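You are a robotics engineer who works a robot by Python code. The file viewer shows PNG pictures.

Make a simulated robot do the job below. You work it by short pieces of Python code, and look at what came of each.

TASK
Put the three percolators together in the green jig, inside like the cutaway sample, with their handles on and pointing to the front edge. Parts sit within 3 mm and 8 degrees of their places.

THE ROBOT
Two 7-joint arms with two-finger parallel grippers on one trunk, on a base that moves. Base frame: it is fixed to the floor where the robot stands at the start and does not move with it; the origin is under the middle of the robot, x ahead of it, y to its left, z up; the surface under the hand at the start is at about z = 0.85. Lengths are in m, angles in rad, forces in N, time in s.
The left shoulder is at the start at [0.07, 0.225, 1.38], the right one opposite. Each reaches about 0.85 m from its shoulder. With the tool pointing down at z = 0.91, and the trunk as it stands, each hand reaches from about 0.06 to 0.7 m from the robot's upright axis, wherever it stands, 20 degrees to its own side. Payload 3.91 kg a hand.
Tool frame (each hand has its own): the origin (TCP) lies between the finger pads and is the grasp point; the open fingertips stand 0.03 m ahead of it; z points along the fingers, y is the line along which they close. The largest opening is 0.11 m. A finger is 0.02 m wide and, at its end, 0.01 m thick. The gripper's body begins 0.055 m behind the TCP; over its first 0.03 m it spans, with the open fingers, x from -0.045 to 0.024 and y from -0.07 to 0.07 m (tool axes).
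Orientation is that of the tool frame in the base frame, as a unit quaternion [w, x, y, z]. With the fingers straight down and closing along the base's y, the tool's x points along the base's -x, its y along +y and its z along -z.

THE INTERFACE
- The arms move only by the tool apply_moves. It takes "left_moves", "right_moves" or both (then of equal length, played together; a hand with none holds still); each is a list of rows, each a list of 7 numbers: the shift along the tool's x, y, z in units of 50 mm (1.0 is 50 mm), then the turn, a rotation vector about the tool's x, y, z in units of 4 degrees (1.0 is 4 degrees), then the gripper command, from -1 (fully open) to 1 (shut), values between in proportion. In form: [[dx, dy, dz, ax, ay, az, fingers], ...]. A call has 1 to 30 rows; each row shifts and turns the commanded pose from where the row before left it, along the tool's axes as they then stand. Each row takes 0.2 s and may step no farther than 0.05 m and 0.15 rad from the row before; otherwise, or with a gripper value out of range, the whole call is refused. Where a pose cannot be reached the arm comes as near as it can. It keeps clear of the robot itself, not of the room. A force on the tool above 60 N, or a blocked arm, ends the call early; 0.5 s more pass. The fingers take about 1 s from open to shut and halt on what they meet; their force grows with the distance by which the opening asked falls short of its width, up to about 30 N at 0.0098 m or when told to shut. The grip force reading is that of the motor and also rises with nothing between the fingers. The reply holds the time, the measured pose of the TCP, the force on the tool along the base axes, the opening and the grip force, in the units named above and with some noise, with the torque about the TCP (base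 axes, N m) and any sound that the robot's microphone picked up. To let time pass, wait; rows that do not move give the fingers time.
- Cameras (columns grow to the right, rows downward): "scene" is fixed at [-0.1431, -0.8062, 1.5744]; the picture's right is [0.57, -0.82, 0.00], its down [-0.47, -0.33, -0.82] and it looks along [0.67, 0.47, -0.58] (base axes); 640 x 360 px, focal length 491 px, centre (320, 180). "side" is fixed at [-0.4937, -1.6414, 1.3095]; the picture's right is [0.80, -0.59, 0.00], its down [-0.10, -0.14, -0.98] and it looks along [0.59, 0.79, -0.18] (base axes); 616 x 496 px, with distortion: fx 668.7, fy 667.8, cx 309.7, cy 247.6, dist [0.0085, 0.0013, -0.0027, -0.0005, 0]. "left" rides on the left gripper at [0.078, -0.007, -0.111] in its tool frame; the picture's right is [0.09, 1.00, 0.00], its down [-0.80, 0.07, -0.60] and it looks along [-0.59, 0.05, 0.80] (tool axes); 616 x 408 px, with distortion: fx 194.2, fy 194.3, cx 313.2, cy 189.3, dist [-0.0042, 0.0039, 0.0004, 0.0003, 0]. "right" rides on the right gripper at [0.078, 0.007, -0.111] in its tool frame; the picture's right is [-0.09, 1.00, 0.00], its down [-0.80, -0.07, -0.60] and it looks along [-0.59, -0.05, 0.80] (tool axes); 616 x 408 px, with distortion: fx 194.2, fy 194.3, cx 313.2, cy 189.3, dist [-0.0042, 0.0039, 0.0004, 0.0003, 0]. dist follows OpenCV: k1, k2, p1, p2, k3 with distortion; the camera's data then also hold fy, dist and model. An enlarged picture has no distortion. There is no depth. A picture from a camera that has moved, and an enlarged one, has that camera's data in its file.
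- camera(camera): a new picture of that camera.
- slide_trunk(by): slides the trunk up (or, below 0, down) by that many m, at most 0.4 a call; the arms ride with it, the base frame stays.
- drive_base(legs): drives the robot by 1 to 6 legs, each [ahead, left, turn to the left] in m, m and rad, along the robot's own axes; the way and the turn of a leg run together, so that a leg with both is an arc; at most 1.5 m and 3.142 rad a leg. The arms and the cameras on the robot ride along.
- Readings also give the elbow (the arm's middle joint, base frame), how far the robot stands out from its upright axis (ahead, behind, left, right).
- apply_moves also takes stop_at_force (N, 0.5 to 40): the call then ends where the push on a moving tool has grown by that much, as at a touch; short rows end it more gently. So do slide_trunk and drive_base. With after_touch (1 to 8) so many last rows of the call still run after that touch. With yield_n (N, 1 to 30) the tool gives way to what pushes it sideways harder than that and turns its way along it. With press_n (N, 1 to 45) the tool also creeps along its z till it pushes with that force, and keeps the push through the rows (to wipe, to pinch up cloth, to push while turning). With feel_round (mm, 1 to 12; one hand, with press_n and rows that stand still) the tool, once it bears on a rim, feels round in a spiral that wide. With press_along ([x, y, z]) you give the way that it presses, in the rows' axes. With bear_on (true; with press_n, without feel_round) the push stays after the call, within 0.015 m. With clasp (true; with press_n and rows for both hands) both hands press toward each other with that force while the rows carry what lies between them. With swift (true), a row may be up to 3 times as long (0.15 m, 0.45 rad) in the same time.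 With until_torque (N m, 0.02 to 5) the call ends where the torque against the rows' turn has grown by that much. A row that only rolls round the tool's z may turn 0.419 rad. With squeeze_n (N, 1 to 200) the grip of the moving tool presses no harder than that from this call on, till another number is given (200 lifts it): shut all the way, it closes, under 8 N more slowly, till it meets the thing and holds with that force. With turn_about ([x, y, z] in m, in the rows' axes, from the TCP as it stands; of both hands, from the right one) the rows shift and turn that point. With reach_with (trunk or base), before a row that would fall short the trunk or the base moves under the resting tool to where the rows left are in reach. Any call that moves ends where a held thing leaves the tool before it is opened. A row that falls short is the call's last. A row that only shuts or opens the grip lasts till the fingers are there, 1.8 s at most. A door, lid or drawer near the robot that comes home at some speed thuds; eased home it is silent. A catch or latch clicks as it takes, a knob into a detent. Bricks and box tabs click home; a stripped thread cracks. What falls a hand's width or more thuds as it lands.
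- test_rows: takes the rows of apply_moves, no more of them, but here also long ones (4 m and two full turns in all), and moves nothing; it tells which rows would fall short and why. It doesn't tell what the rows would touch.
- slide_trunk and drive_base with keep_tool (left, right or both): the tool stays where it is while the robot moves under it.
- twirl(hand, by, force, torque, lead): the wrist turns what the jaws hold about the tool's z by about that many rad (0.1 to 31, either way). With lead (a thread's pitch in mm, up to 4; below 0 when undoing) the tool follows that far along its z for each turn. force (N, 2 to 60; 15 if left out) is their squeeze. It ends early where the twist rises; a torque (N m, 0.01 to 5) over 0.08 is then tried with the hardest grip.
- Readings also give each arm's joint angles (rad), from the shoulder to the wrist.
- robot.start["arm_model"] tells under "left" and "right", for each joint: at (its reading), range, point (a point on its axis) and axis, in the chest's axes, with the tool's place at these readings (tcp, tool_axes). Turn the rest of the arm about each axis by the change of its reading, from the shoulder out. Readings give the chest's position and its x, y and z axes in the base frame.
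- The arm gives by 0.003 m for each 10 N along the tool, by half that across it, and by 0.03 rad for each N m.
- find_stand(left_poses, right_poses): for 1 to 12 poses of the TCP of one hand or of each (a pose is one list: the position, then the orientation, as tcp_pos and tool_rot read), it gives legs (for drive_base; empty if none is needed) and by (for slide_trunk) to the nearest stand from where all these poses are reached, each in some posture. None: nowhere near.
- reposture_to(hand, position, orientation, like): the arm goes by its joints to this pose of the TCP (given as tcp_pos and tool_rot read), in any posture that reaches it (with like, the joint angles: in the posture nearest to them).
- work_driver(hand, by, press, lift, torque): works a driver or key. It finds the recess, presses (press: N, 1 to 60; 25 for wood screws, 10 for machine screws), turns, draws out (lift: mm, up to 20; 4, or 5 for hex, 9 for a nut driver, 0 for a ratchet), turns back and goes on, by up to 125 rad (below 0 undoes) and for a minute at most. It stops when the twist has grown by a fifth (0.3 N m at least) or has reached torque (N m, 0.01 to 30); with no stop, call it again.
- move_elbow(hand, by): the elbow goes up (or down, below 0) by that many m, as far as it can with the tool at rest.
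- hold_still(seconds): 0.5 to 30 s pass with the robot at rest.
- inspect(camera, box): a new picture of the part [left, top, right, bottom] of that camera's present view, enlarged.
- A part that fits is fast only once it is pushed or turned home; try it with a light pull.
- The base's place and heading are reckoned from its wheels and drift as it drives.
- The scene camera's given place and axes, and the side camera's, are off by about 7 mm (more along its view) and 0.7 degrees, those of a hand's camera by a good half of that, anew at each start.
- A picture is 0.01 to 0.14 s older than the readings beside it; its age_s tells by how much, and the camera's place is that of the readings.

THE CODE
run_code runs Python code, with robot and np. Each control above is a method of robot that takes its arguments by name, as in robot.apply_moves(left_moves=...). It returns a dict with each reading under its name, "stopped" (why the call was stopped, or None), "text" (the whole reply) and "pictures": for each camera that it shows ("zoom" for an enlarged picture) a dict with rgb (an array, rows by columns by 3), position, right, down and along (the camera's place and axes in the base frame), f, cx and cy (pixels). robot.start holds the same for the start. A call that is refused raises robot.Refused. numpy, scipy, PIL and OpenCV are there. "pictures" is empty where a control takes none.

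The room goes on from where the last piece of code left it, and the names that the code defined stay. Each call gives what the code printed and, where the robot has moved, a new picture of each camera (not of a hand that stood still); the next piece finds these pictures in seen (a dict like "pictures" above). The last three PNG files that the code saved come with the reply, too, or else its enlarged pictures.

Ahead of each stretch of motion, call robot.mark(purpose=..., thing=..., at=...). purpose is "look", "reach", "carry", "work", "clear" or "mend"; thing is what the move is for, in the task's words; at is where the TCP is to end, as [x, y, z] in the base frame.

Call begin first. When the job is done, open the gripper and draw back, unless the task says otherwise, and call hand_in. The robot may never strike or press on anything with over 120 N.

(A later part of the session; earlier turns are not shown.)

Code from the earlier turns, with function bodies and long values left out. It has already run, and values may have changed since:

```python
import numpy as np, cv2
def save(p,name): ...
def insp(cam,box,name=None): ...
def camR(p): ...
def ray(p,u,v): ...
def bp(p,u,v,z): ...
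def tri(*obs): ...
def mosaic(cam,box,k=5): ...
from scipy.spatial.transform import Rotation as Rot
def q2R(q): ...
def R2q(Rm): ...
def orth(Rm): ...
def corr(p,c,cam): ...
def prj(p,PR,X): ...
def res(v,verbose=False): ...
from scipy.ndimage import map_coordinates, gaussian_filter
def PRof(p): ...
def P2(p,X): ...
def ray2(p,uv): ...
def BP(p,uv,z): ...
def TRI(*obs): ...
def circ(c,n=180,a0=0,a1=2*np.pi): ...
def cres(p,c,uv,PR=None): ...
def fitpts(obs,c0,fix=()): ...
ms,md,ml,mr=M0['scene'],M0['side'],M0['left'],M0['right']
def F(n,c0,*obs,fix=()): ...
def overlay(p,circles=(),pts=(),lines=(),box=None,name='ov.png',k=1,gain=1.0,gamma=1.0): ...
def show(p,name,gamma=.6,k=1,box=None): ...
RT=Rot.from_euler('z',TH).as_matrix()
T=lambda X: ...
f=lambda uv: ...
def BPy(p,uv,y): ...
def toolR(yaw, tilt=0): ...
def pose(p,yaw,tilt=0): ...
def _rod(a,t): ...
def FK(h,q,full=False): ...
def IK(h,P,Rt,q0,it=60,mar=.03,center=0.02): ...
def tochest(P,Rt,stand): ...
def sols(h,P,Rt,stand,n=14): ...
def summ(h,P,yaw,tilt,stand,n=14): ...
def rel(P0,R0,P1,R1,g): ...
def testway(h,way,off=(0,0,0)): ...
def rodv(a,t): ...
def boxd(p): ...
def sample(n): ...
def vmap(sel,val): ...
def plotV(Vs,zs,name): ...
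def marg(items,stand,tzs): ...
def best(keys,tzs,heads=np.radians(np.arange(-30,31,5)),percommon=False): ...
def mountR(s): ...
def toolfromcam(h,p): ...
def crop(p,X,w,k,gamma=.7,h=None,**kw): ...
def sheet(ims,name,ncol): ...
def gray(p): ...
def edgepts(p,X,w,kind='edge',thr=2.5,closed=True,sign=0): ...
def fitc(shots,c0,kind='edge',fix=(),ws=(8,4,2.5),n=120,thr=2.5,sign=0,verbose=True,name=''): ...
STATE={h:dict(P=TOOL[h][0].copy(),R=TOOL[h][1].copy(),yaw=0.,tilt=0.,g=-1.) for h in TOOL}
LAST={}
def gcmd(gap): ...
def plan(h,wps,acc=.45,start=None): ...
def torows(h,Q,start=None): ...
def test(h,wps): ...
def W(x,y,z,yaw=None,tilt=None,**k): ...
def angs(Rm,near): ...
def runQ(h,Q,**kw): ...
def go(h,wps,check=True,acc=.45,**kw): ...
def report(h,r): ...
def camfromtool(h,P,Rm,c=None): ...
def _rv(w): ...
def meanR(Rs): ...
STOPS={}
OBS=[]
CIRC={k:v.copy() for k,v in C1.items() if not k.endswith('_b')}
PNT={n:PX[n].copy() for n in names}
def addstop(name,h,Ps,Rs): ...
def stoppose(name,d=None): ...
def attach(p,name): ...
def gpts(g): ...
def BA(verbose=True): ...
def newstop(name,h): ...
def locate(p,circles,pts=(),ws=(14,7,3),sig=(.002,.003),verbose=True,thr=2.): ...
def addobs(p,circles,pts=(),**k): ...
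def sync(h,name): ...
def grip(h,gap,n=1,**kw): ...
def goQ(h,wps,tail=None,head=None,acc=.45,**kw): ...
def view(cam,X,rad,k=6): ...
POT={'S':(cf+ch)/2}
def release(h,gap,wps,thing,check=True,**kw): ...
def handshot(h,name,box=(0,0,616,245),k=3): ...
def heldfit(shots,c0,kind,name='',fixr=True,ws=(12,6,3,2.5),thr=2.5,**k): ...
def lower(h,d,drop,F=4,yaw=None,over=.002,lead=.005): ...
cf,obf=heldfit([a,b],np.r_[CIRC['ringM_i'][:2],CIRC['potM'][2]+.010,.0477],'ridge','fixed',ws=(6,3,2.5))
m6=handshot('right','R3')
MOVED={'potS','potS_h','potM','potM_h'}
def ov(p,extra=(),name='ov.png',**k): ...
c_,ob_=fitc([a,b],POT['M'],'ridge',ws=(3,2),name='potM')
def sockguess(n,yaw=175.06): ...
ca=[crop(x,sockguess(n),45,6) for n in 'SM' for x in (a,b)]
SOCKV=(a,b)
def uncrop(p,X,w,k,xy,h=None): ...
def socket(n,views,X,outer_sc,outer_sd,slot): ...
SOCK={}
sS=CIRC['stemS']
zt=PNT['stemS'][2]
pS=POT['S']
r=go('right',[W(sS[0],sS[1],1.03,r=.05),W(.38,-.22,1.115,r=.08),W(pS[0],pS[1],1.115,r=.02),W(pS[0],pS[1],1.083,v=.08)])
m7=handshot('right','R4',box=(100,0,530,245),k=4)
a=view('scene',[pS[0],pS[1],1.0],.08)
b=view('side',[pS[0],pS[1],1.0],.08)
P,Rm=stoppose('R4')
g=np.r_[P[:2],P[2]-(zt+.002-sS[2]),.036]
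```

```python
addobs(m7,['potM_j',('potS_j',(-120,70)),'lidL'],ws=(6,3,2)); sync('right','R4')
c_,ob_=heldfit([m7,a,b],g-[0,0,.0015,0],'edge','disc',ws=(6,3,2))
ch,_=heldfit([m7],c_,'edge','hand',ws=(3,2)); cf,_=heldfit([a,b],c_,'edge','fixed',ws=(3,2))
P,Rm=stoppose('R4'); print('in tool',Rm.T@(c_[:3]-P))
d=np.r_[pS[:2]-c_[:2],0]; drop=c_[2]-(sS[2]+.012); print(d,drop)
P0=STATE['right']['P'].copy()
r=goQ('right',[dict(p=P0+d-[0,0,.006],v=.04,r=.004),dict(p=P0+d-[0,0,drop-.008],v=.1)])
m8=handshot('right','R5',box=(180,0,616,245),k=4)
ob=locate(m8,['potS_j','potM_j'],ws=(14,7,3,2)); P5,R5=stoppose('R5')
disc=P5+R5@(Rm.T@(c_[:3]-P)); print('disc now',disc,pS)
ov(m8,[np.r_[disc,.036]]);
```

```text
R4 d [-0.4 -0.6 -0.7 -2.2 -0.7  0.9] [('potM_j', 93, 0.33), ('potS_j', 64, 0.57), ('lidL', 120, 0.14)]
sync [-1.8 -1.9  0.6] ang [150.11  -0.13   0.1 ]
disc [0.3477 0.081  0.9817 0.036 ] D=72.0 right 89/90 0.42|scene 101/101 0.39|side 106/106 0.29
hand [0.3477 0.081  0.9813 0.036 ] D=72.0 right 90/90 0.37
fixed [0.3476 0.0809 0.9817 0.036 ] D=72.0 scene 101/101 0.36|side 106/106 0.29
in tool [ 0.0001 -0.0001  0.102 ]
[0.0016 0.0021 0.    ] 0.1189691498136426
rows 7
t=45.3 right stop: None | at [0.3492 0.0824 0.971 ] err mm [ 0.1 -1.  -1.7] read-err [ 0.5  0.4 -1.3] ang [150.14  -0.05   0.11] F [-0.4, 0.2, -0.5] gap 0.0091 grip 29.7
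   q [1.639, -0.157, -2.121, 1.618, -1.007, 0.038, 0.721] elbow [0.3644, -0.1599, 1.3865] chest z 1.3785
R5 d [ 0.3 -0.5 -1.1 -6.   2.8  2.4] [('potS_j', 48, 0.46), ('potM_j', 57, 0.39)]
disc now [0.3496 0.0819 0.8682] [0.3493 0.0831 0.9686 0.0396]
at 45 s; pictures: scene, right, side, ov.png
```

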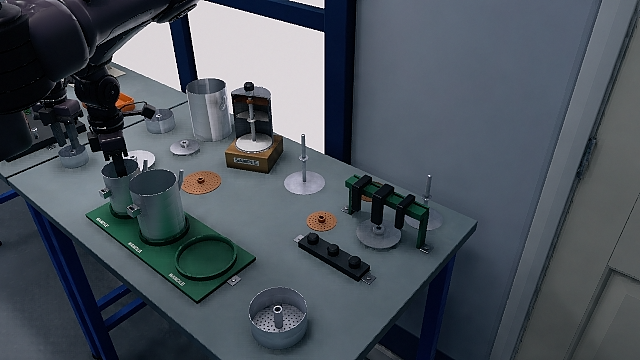

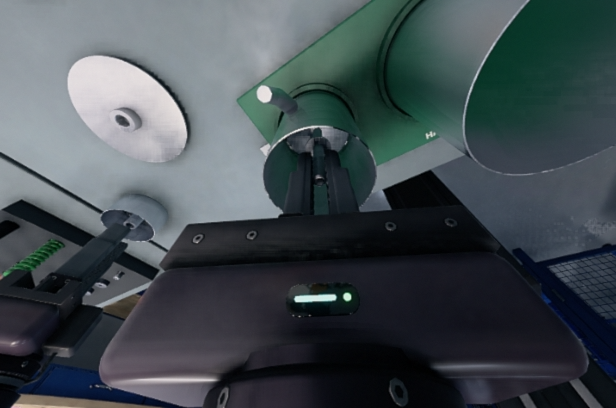

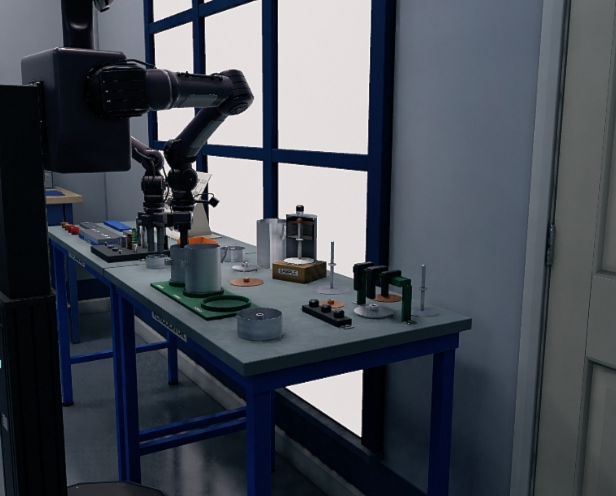

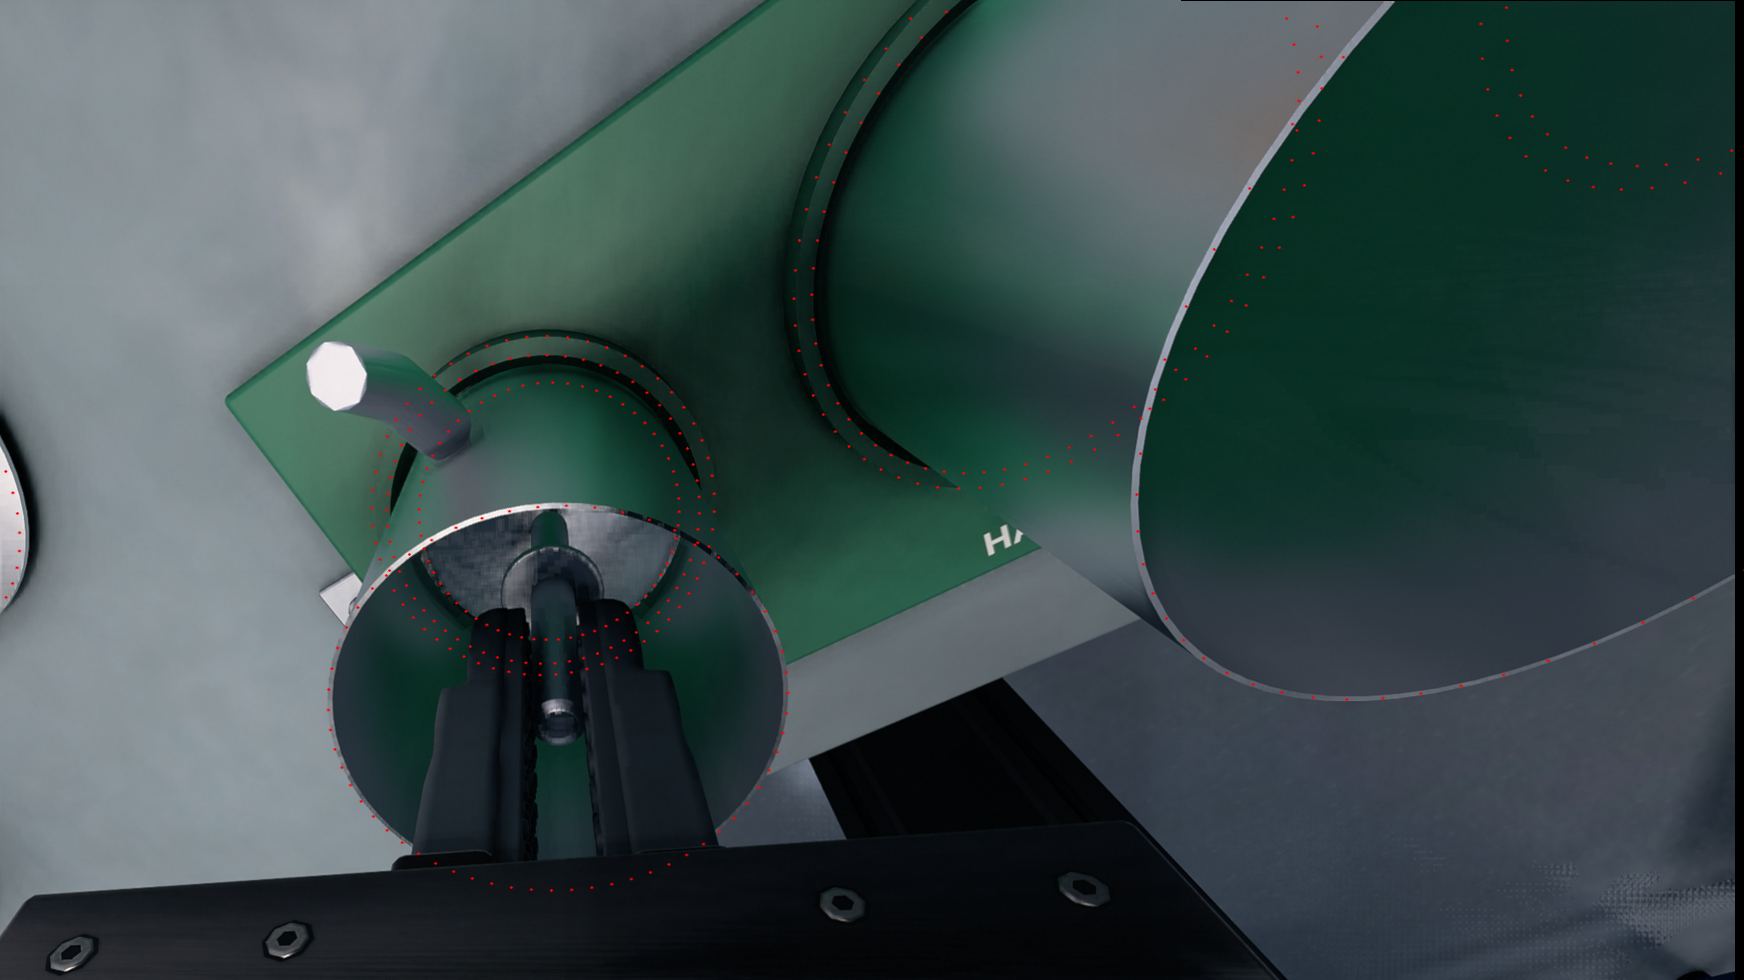

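```python
def edgepts(p,X,w,kind='edge',thr=2.5,closed=True,sign=0):
    uv=P2(p,X); tg=(np.roll(uv,-1,0)-np.roll(uv,1,0)) if closed else np.gradient(uv,axis=0); tg/=np.linalg.norm(tg,axis=1)[:,None]+1e-9
    nm=np.c_[tg[:,1],-tg[:,0]]
    if closed and np.mean(np.sum((uv-uv.mean(0))*nm,1))<0: nm=-nm
    if kind=='ridge':
        rd=X-X.mean(0); rd/=np.linalg.norm(rd,axis=1)[:,None]; wid=np.abs(np.sum((P2(p,X+rd*.001)-uv)*nm,1)); hw=np.clip(np.round((wid/2+1.8)*2),5,24).astype(int)
    else: hw=np.full(len(uv),4)
    m=hw.max()+2; s=np.arange(-int(2*w)-m,int(2*w)+m+1)*.5; g=gray(p); H,W_=g.shape[:2]; pr=0
    for o in (-1.5,0,1.5):
        q=uv[:,None]+o*tg[:,None]+s[None,:,None]*nm[:,None]
        pr=pr+np.stack([map_coordinates(g[...,c],[q[...,1],q[...,0]],order=1,mode='nearest') for c in range(3)],-1)/3
    d=(np.roll(pr,-2,1)-np.roll(pr,2,1))/2
    if kind=='edge':
        r=np.linalg.norm(d,axis=-1)/1.7
        if sign: r=r*(np.sign(d.sum(-1))==sign)
    else:
        d=d.mean(-1); r=np.zeros_like(d)
        for i in range(len(uv)):
            k=max(2,hw[i]-3); r[i]=np.sqrt(np.maximum(np.roll(d[i],k),0)*np.maximum(-np.roll(d[i],-k),0))
    r[:,:m-1]=0; r[:,-m+1:]=0
    pk=(r>=np.roll(r,1,1))&(r>np.roll(r,-1,1))&(r>thr); pk[:,:m]=False; pk[:,-m:]=False
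    sc_=np.where(pk,np.sqrt(np.maximum(r,0))*np.exp(-.5*(s/(w*.7))**2),0); j=sc_.argmax(1); i=np.arange(len(j)); j=np.clip(j,1,len(s)-2)
    a_,b_,c_=r[i,j-1],r[i,j],r[i,j+1]; off=s[j]+.5*np.clip(.5*(a_-c_)/np.minimum(a_-2*b_+c_,-1e-6),-1,1)
    PR=PRof(p); front=((X-PR[0])@PR[1][2])>.02
    ok=front&(sc_.max(1)>0)&(uv[:,0]>w+4)&(uv[:,0]<W_-w-4)&(uv[:,1]>w+4)&(uv[:,1]<H-w-4)
    return (uv+off[:,None]*nm),ok
STOPS['R5']['d'][:]=0
ob=locate(m8,['potS_j','potM_j',('ringS_i',(-90,30)),('ringM_i',(0,120))],ws=(14,7,3,2),thr=1.5); P5,R5=stoppose('R5'); sync('right','R5')
disc=P5+R5@(Rm.T@(c_[:3]-P)); print('disc now',disc,pS)
r=lower('right',(pS[:3]-disc)*.7,disc[2]-(sS[2]+.0105),F=2.5,over=.003,lead=.002)
HT={}
for n,obs in dict(M=[(ms,(1788,603)),(ml,(540,826)),(mr,(420,789)),(md,(1288,343))],L=[(ms,(1891,652)),(ml,(420,812)),(mr,(323,790)),(md,(1353,364))],S=[(ms,(2004,696)),(ml,(298,794)),(md,(1427,384))]).items():
    X,e=TRI(*obs); print(n,X,T(X),e)
ims=[overlay(mr,box=[180,700,520,880],k=4,gamma=.5,name=None),overlay(ml,box=[240,720,680,900],k=3,gamma=.5,name=None)]; sheet(ims,'z1.png',1)
```

```text
R5 d [ 0.5 -0.4 -0.4 -1.7  0.8  1.3] [('potS_j', 38, 0.64), ('potM_j', 57, 0.18), ('ringS_i', 34, 0.47), ('ringM_i', 39, 0.08)]
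sync [ 0.8 -0.7 -1.8] ang [150.12  -0.07   0.17]
disc now [0.35   0.0823 0.8689] [0.3493 0.0831 0.9686 0.0396]
shift mm [-0.5  0.6  0. ] drop 7.7
rows 3
t=46.4 right stop: stopped in row 3 (right hand): the force on the tool changed by as much as was asked; the commanded pose now lies on the row's line, as far along as the tool got | at [0.3493 0.0853 0.9659] err mm [-0.2  2.1  5.7] read-err [-0.7  2.2  5.2] ang [150.12  -0.01   0.07] F [-0.3, 0.5, -0.5] gap 0.0091 grip 29.9
   q [1.627, -0.166, -2.128, 1.604, -1.004, 0.033, 0.717] elbow [0.3627, -0.1591, 1.3859] chest z 1.3784
    ["stopped in row 3 (right hand): the force on the tool changed by as much as was asked; the commanded pose now lies on the row's line, as far along as the tool got"]
M [ 0.5974 -0.3825  0.9636] [ 0.6287 -0.3286  0.9636] [2.8 3.  0.6 3.5]
L [ 0.5914 -0.4371  0.9643] [ 0.6275 -0.3834  0.9643] [1.9 2.  1.3 2.3]
S [ 0.5859 -0.4933  0.9659] [ 0.627  -0.4399  0.9659] [2.2 4.4 2.4]
at 46 s; pictures: scene, right, side, z1.png
```

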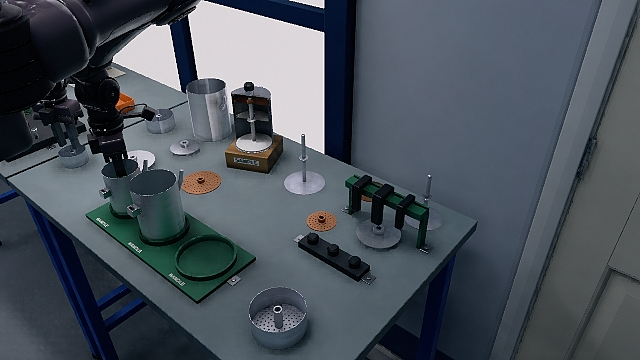

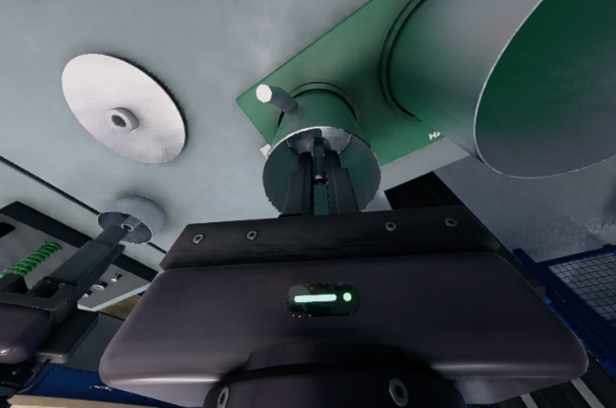

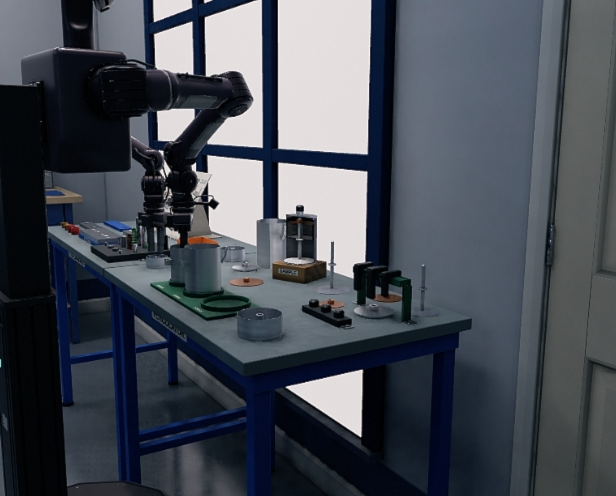

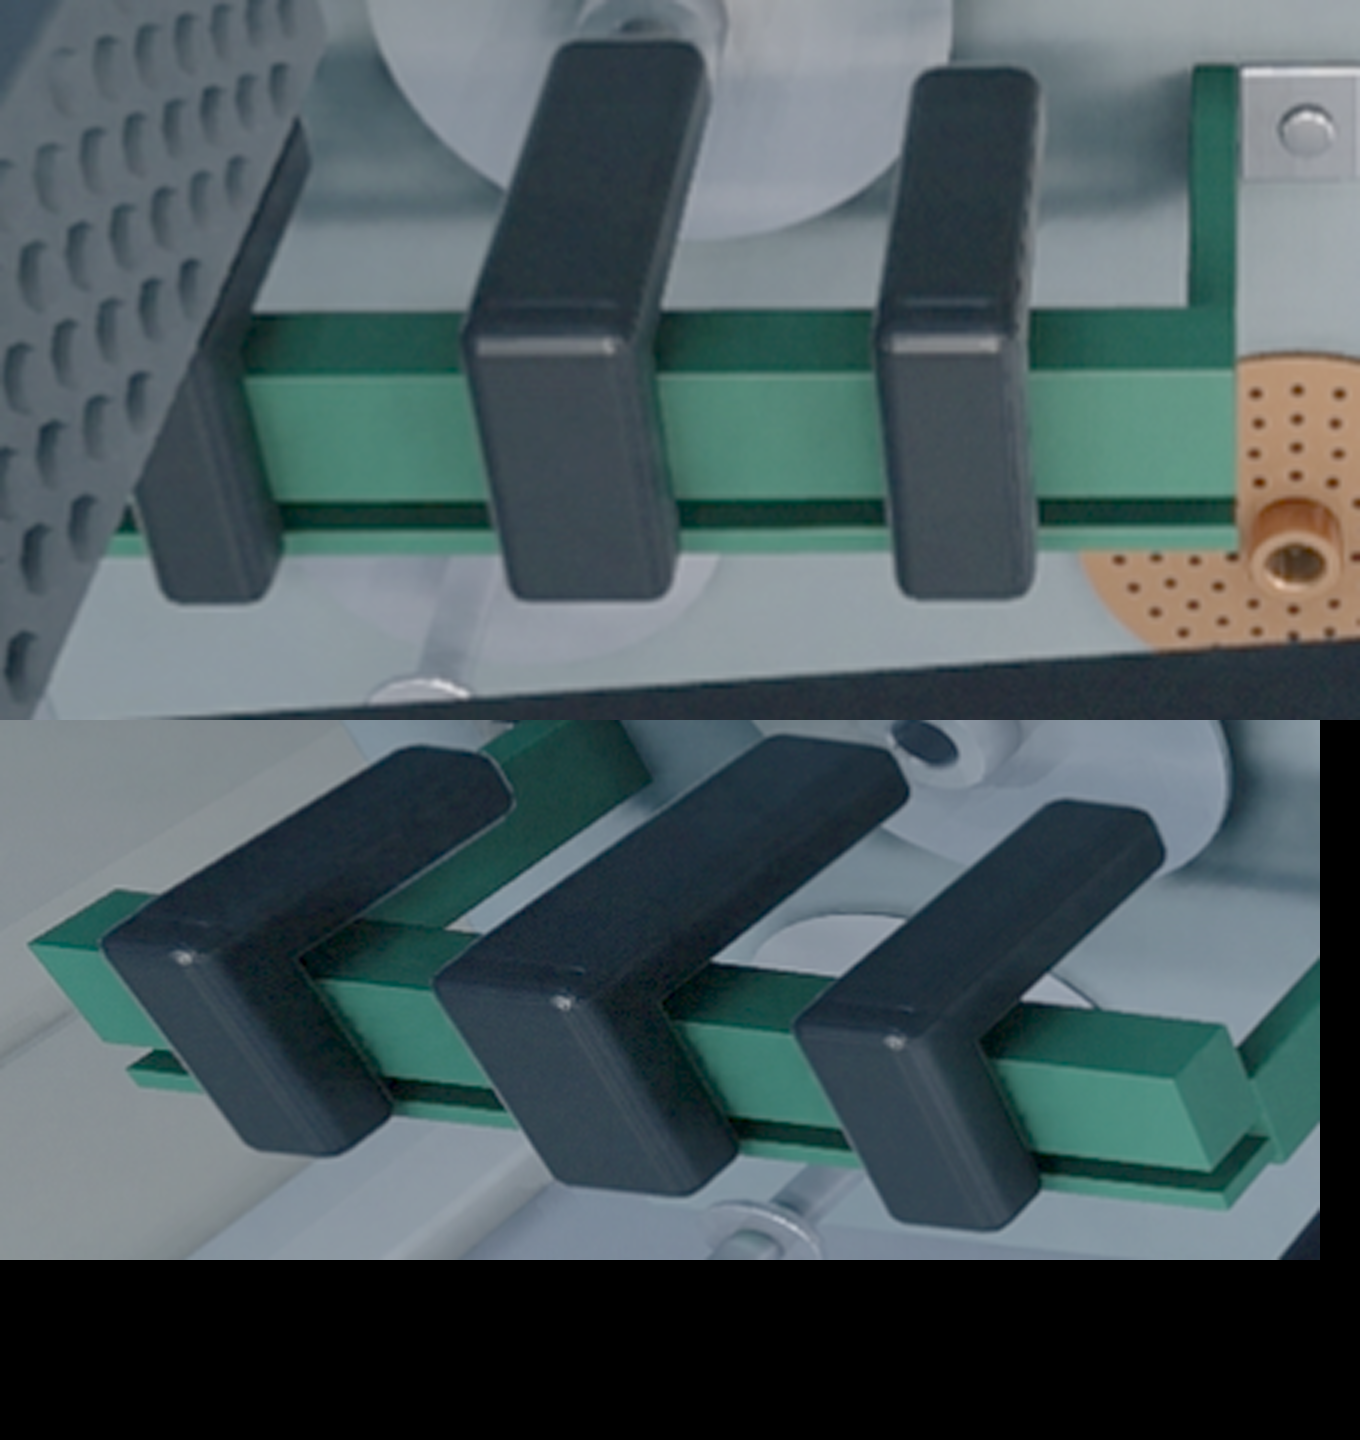

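```python
REL=Rm.T@(c_[:3]-P)
m9=handshot('right','R6',box=(130,0,616,245),k=4)
ob=locate(m9,['potS_j','potM_j',('ringS_i',(-90,30)),('ringM_i',(0,120)),'lidL'],ws=(14,7,3,2),thr=1.5); P6,R6=stoppose('R6'); sync('right','R6')
print('disc',P6+R6@REL,pS)
ov(m9,[np.r_[P6+R6@REL,.036]],box=[450,300,1100,950]);
tf=lambda u,v,z:RT@np.array([u,v,z])
hp=tf(.655,-.440,.984)
r=test('right',[W(pS[0],pS[1],1.04,150),W(.42,-.15,1.05,160),W(hp[0],hp[1],1.03,175),W(*hp,175),W(hp[0],hp[1],1.03,175),W(.45,-.2,1.08,175),W(.29,.088,1.06,175),W(.29,.088,.97,175)])
```

```text
R6 d [ 0.5 -1.1 -0.  -1.5  1.2  0.9] [('potS_j', 34, 0.83), ('potM_j', 53, 0.21), ('ringS_i', 34, 0.27), ('ringM_i', 38, 0.13), ('lidL', 57, 0.18)]
sync [ 0.3 -1.1 -0.3] ang [150.08  -0.03   0.16]
disc [0.3495 0.084  0.8636] [0.3493 0.0831 0.9686 0.0396]
TEST every row is in reach
at 46 s; pictures: scene, side, ov.png
```

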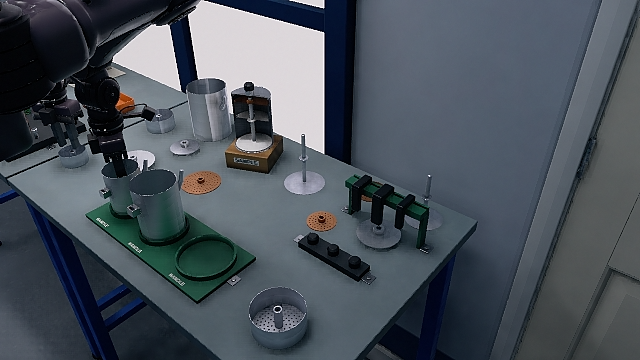

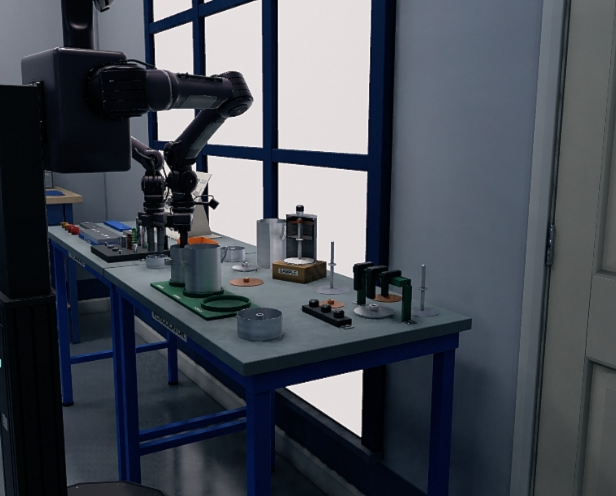

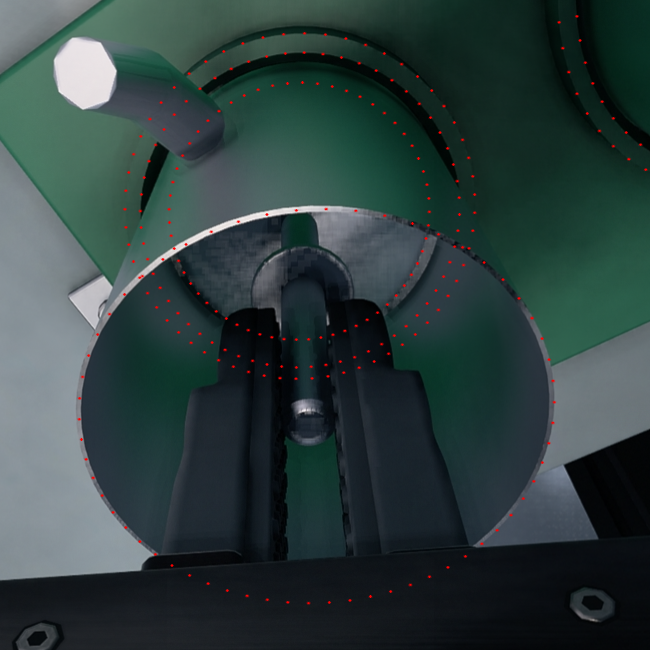

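```python
STEM={'S':np.r_[(P6+R6@REL)[:2],PNT['stemS'][2]+.013]}
P=STATE['right']['P']
r=release('right',.026,[W(P[0],P[1],1.045,r=.03,v=.13),W(.42,-.13,1.06,160,r=.08),W(hp[0],hp[1],1.055,175.06,gap=.03,r=.03),W(hp[0],hp[1],1.015,v=.1)],'small percolator stem')
m10=handshot('right','R7',box=(60,0,560,245),k=3)
ov(m10,pts=[tf(.6413,-.2893,.952),tf(.641,-.4804,.952),tf(.675,-.4804,.952)],gamma=.6)
a=view('scene',STEM['S'],.05); sheet([overlay(a,[pS,np.r_[STEM['S'],.0035]],name=None,k=2,gamma=.7)],'z1.png',1)
```

```text
rows 21
t=51.9 right stop: None | at [ 0.617  -0.4965  1.0294] err mm [ 3.1 -0.6 14.4] read-err [ 4.5 -0.1 12.1] ang [175.19   0.    -0.01] F [0.4, 0.3, -0.2] gap 0.0296 grip 0.1
   q [1.457, 0.433, -2.543, 0.223, -1.056, 0.934, -1.374] elbow [0.3432, -0.342, 1.3297] chest z 1.3796
    ['right hand out of reach, approached as far as the arm can: row 21 (row 21: joint 3 at its end (1 is at the shoulder); short by 0.014 m and 0.0 rad)']
at 52 s; pictures: scene, right, side, ov.png, z1.png
```

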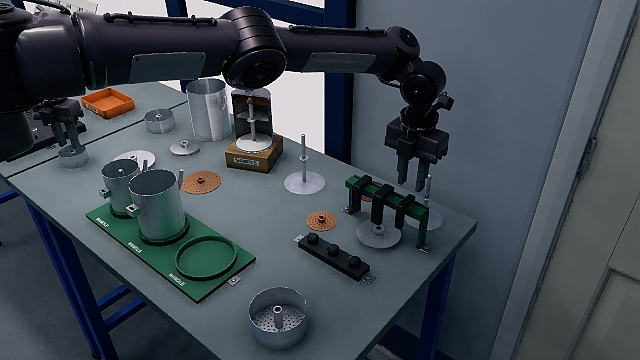

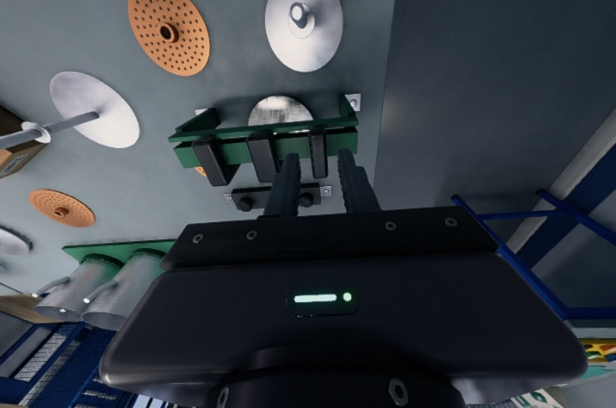

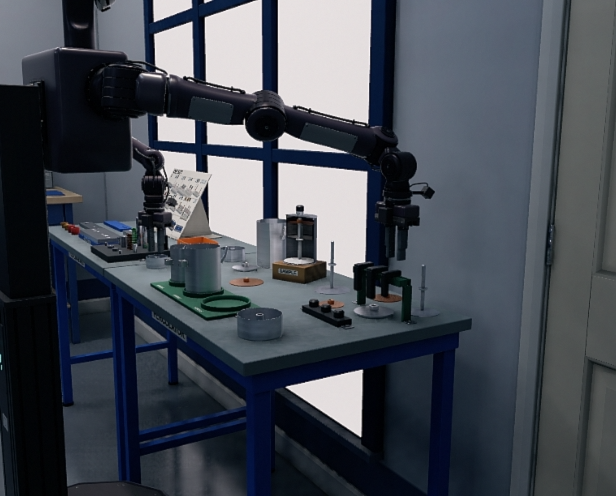

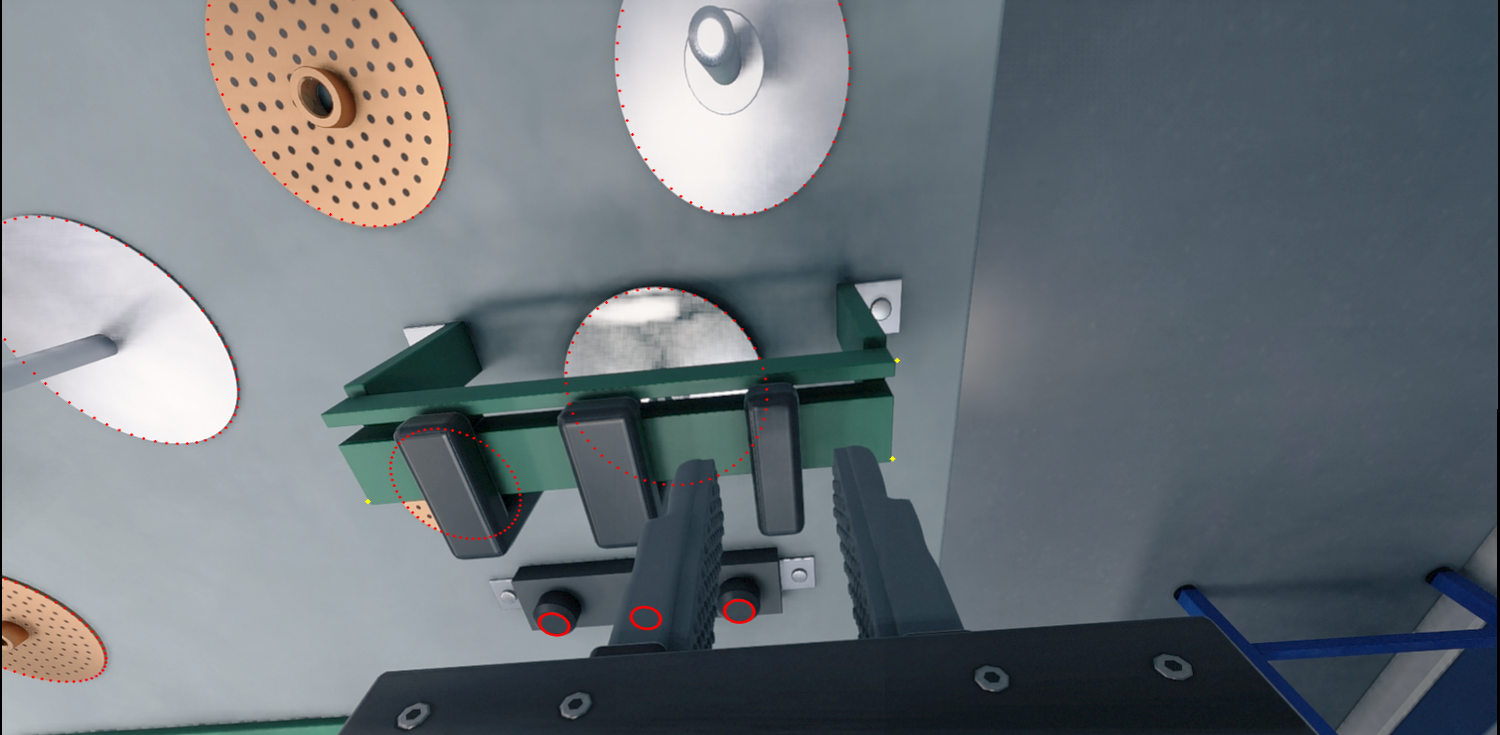

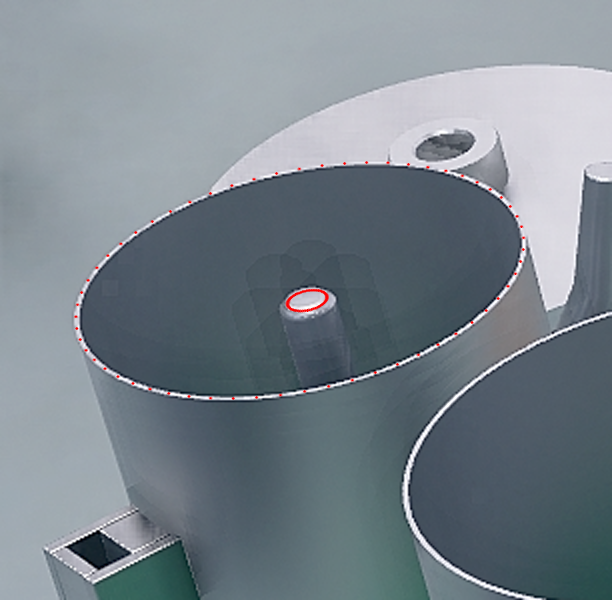

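```python
addobs(m10,['stemM','spreadM','stemL',('lidM',(-80,70)),'knob0','knob2'],[('scrRR',(881,308)),('scrKL',(508,597)),('scrKR',(799,576)),('stemM',(709,36))],ws=(5,3,2))
BA(False); P7,R7=stoppose('R7'); print(P7,angs(R7,175),STOPS['R7']['d'])
for k in ('stemM','spreadM','lidM','potS_j','potM_j'): print(k,CIRC[k])
print('rack',TRI((m10,(368,503)),(ms,(1727,581))),TRI((m10,(892,459)),(ms,(2106,753))))
STATE['right']['P']=P7.copy()
print(robot.test_rows(right_moves=[[0,0,0,0,0,0,-.0]])['text'])
print(robot.test_rows(right_moves=[[0,0,-.2,0,0,0,-.0]])['text'])
for u,z in ((.655,.985),(.645,.985),(.635,.985),(.628,.968)):
    hp=tf(u,-.440,z); print(u,z); test('right',[W(hp[0],hp[1],1.015,175),W(*hp,175),W(hp[0],hp[1],1.03,175)])
sheet([overlay(m10,box=[310,330,930,600],k=3,gamma=.5,name=None)],'z1.png',1)
```

```text
R7 d [ 0.  -0.8 -0.4  0.7  0.8  0.7] [('stemM', 78, 0.41), ('spreadM', 84, 0.43), ('stemL', 91, 0.23), ('lidM', 50, 0.64), ('knob0', 109, 0.73), ('knob2', 120, 0.73)]
[ 0.6174 -0.4966  1.0281] (np.float64(175.15331694846), np.float64(-0.013281807458258892), np.float64(-0.026384410151093444)) [-0.0002 -0.0004 -0.0002  0.0004 -0.0003  0.0001]
stemM [ 0.7123 -0.4984  0.8507  0.0439]
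spreadM [ 0.7341 -0.3461  0.851   0.0425]
lidM [ 0.6006 -0.4419  0.8576  0.0491]
potS_j [0.3494 0.0834 0.9686 0.0396]
potM_j [ 0.3394 -0.0455  0.9885  0.0475]
rack (array([ 0.6123, -0.3452,  0.9514]), array([0.7, 0.7])) (array([ 0.596 , -0.5352,  0.9521]), array([0., 0.]))
every row is in reach
every row is in reach
0.655 0.985
TEST every row is in reach
0.645 0.985
TEST every row is in reach
0.635 0.985
TEST every row is in reach
0.628 0.968
TEST every row is in reach
at 52 s; pictures: scene, side, z1.png
```

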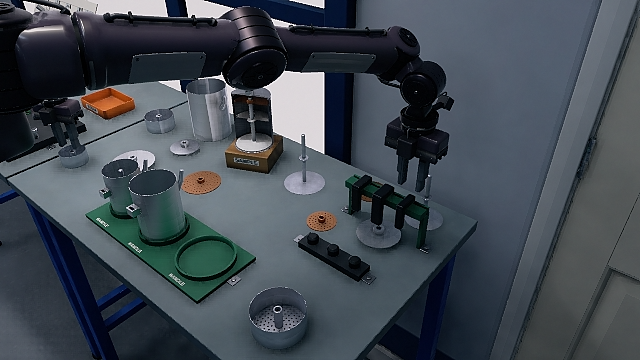

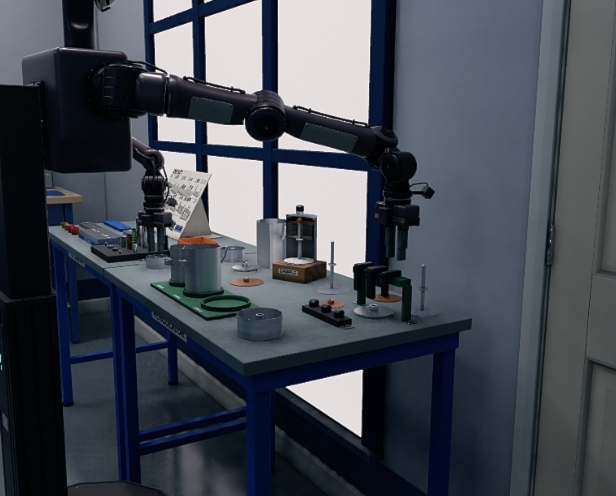

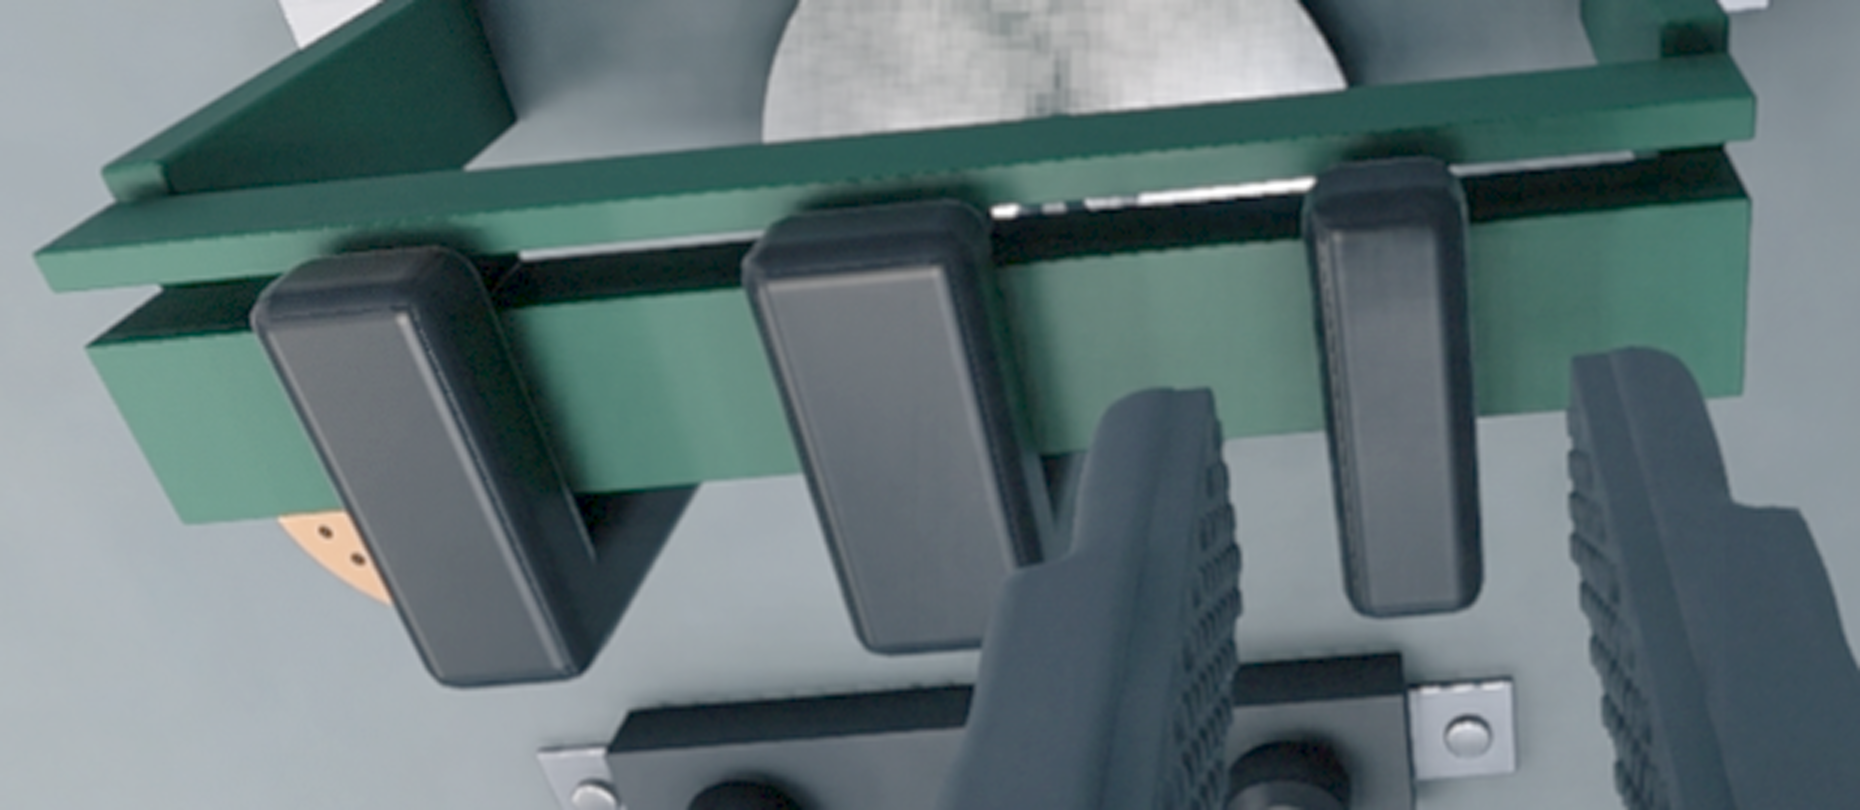

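```python
un=lambda xy:np.array([310,330])+(np.array(xy,float)+.5)/3-.5
for n,c4 in dict(M=[(276,328),(403,315),(556,672),(443,680)],L=[(772,279),(938,266),(875,645)],S=[(1335,238),(1436,231),(1463,600),(1366,607)]).items():
    X=BP(m10,un(c4),.9672); print(n,np.round((X@RT)[:,:2],4).tolist())
print('beam',np.round(BP(m10,un([(90,346),(1750,198),(1742,393),(186,523),(56,291),(1754,136)]),.952)@RT,4).tolist())
def freshstop(h,name):
    p=robot.camera(camera=h)['pictures'][h]; P,Rm=toolfromcam(h,p); addstop(name,h,[P,np.array(LAST[h+'_tcp_pos'])],[Rm,q2R(LAST[h+'_tool_rot']),STATE[h]['R']])
def handshot(h,name,box=(0,0,616,245),k=3):
    freshstop(h,name); m=mosaic(h,list(box),k); attach(m,name); return m
m11=handshot('left','L4',box=(200,30,616,245),k=4)
addobs(m11,[('baskS',(-110,150)),'lidL'],ws=(8,4,2)); BA(False); sync('left','L4')
bS=CIRC['baskS']; print(bS,PNT['baskS'],STOPS['L4']['d'])
ct,_=fitc([m11],np.r_[bS[:2],PNT['baskS'][2],.008],fix=(2,),ws=(4,2),name='tube outer'); ci,_=fitc([m11],np.r_[ct[:3],.0055],fix=(2,),ws=(3,2),name='tube inner')
ov(m11,[ct,ci],box=[250,250,700,700],k=2);
```

```text
M [[0.6693, -0.3241], [0.6695, -0.3379], [0.6239, -0.3374], [0.624, -0.3234]]
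L [[0.6699, -0.3773], [0.6697, -0.3946], [0.6242, -0.3764]]
S [[0.669, -0.4354], [0.6688, -0.4456], [0.6242, -0.446], [0.6243, -0.4347]]
beam [[0.6633, -0.2912, 0.952], [0.6635, -0.4801, 0.952], [0.6401, -0.4802, 0.952], [0.6398, -0.2908, 0.952], [0.67, -0.2909, 0.952], [0.6702, -0.4802, 0.952]]
L4 d [ 0.2  0.6  0.8 -1.  -1.6 -9.2] [('baskS', 64, 0.36), ('lidL', 112, 0.19)]
sync [-0.5 -0.7  0.6] ang [199.8    0.01   0.09]
[0.3983 0.3871 0.8838 0.0342] [0.3982 0.3877 0.8809] [-0.0002  0.0001  0.0005 -0.0015 -0.0001 -0.004 ]
tube outer [0.398  0.3872 0.8809 0.0076] D=15.3 left 112/120 0.70
tube inner [0.3981 0.3869 0.8809 0.0057] D=11.5 left 120/120 0.41
at 52 s; pictures: ov.png
```

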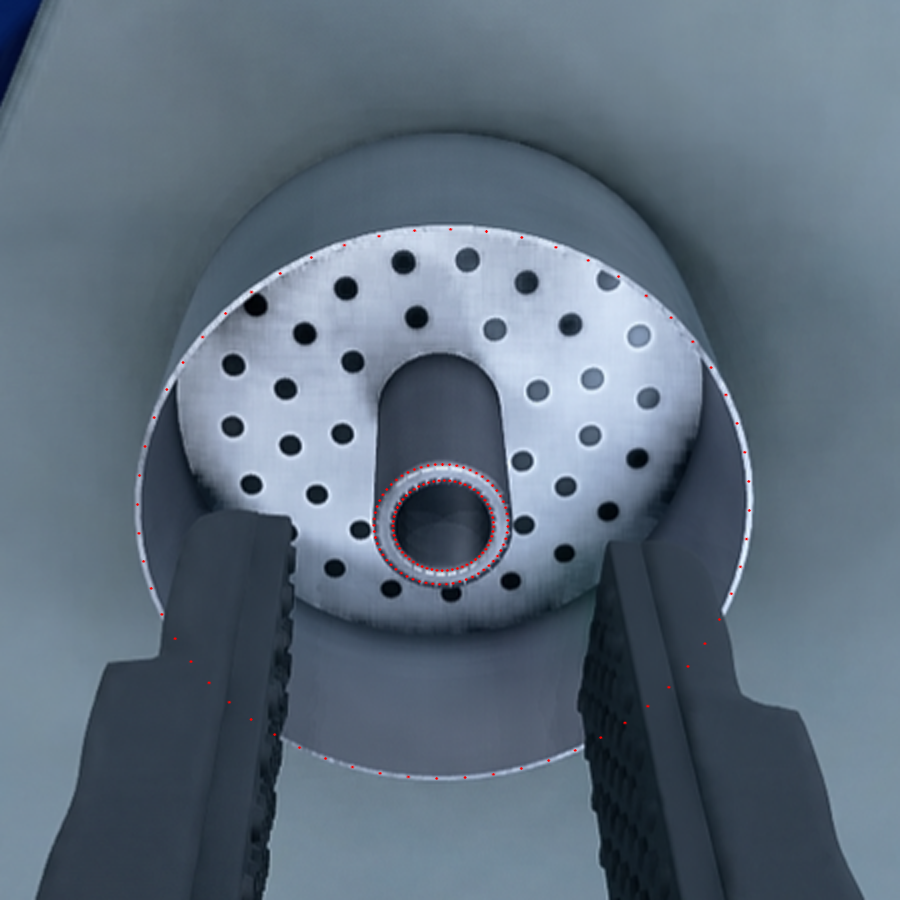

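```python
def tinyov(): sheet([np.zeros((8,8,3),np.uint8)],'t.png',1)
c=(ct+ci+bS)/3; zg=.889
robot.mark(purpose='reach',thing='small percolator basket',at=[float(c[0]),float(c[1]),zg])
r=goQ('left',[W(c[0],c[1],.915,v=.06,r=.005),W(c[0],c[1],zg,v=.06,gap=.028)],tail='shut')
assert .012<r['left_finger_gap']<.018
MOVED.add('baskS'); s=STEM['S']
robot.mark(purpose='carry',thing='small percolator basket',at=[float(s[0]),float(s[1]),.955])
r=go('left',[W(c[0],c[1],.96,r=.05),W(.37,.22,1.04,r=.06),W(s[0],s[1],1.04,r=.018),W(s[0],s[1],1.018,v=.08)])
m12=handshot('left','L5',box=(130,0,616,245),k=4)
a=view('scene',[s[0],s[1],.985],.07); b=view('side',[s[0],s[1],.985],.07)
P,Rm=stoppose('L5'); g=np.r_[P[:2],P[2]+bS[2]-zg,bS[3]]
ov(m12,[g],box=[300,100,1300,980]); sheet([overlay(x,[g,g-[0,0,.036,0],pS,np.r_[s,.0035]],name=None,gamma=.7,k=1.5) for x in (a,b)],'z1.png',2)
print(r['right_tcp_pos'],r['right_joint angles'])
```

```text
rows 5
t=53.7 left stop: None | at [0.3958 0.3866 0.8878] err mm [-2.3 -0.5 -1.2] read-err [-2.   0.3 -1. ] ang [200.02  -0.08  -0.18] F [0.1, -0.5, 0.3] gap 0.0146 grip 29.8
   q [1.382, 1.15, -2.121, 1.634, -0.85, -0.122, -0.759] elbow [0.2006, 0.4915, 1.3404] chest z 1.3798
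rows 11
t=56.9 left stop: None | at [0.3497 0.0833 1.0196] err mm [ 0.2 -0.6  1.6] read-err [-0.8  0.9  2. ] ang [199.95   0.05   0.08] F [-0.5, 0.6, -0.5] gap 0.0146 grip 30.0
   q [1.593, 0.515, -1.944, 2.082, -1.239, -0.159, 0.318] elbow [0.3408, 0.3568, 1.3766] chest z 1.3791
[0.6164, -0.4984, 1.026] [1.456, 0.435, -2.543, 0.223, -1.054, 0.934, -1.372]
at 57 s; pictures: scene, left, side, ov.png, z1.png
```

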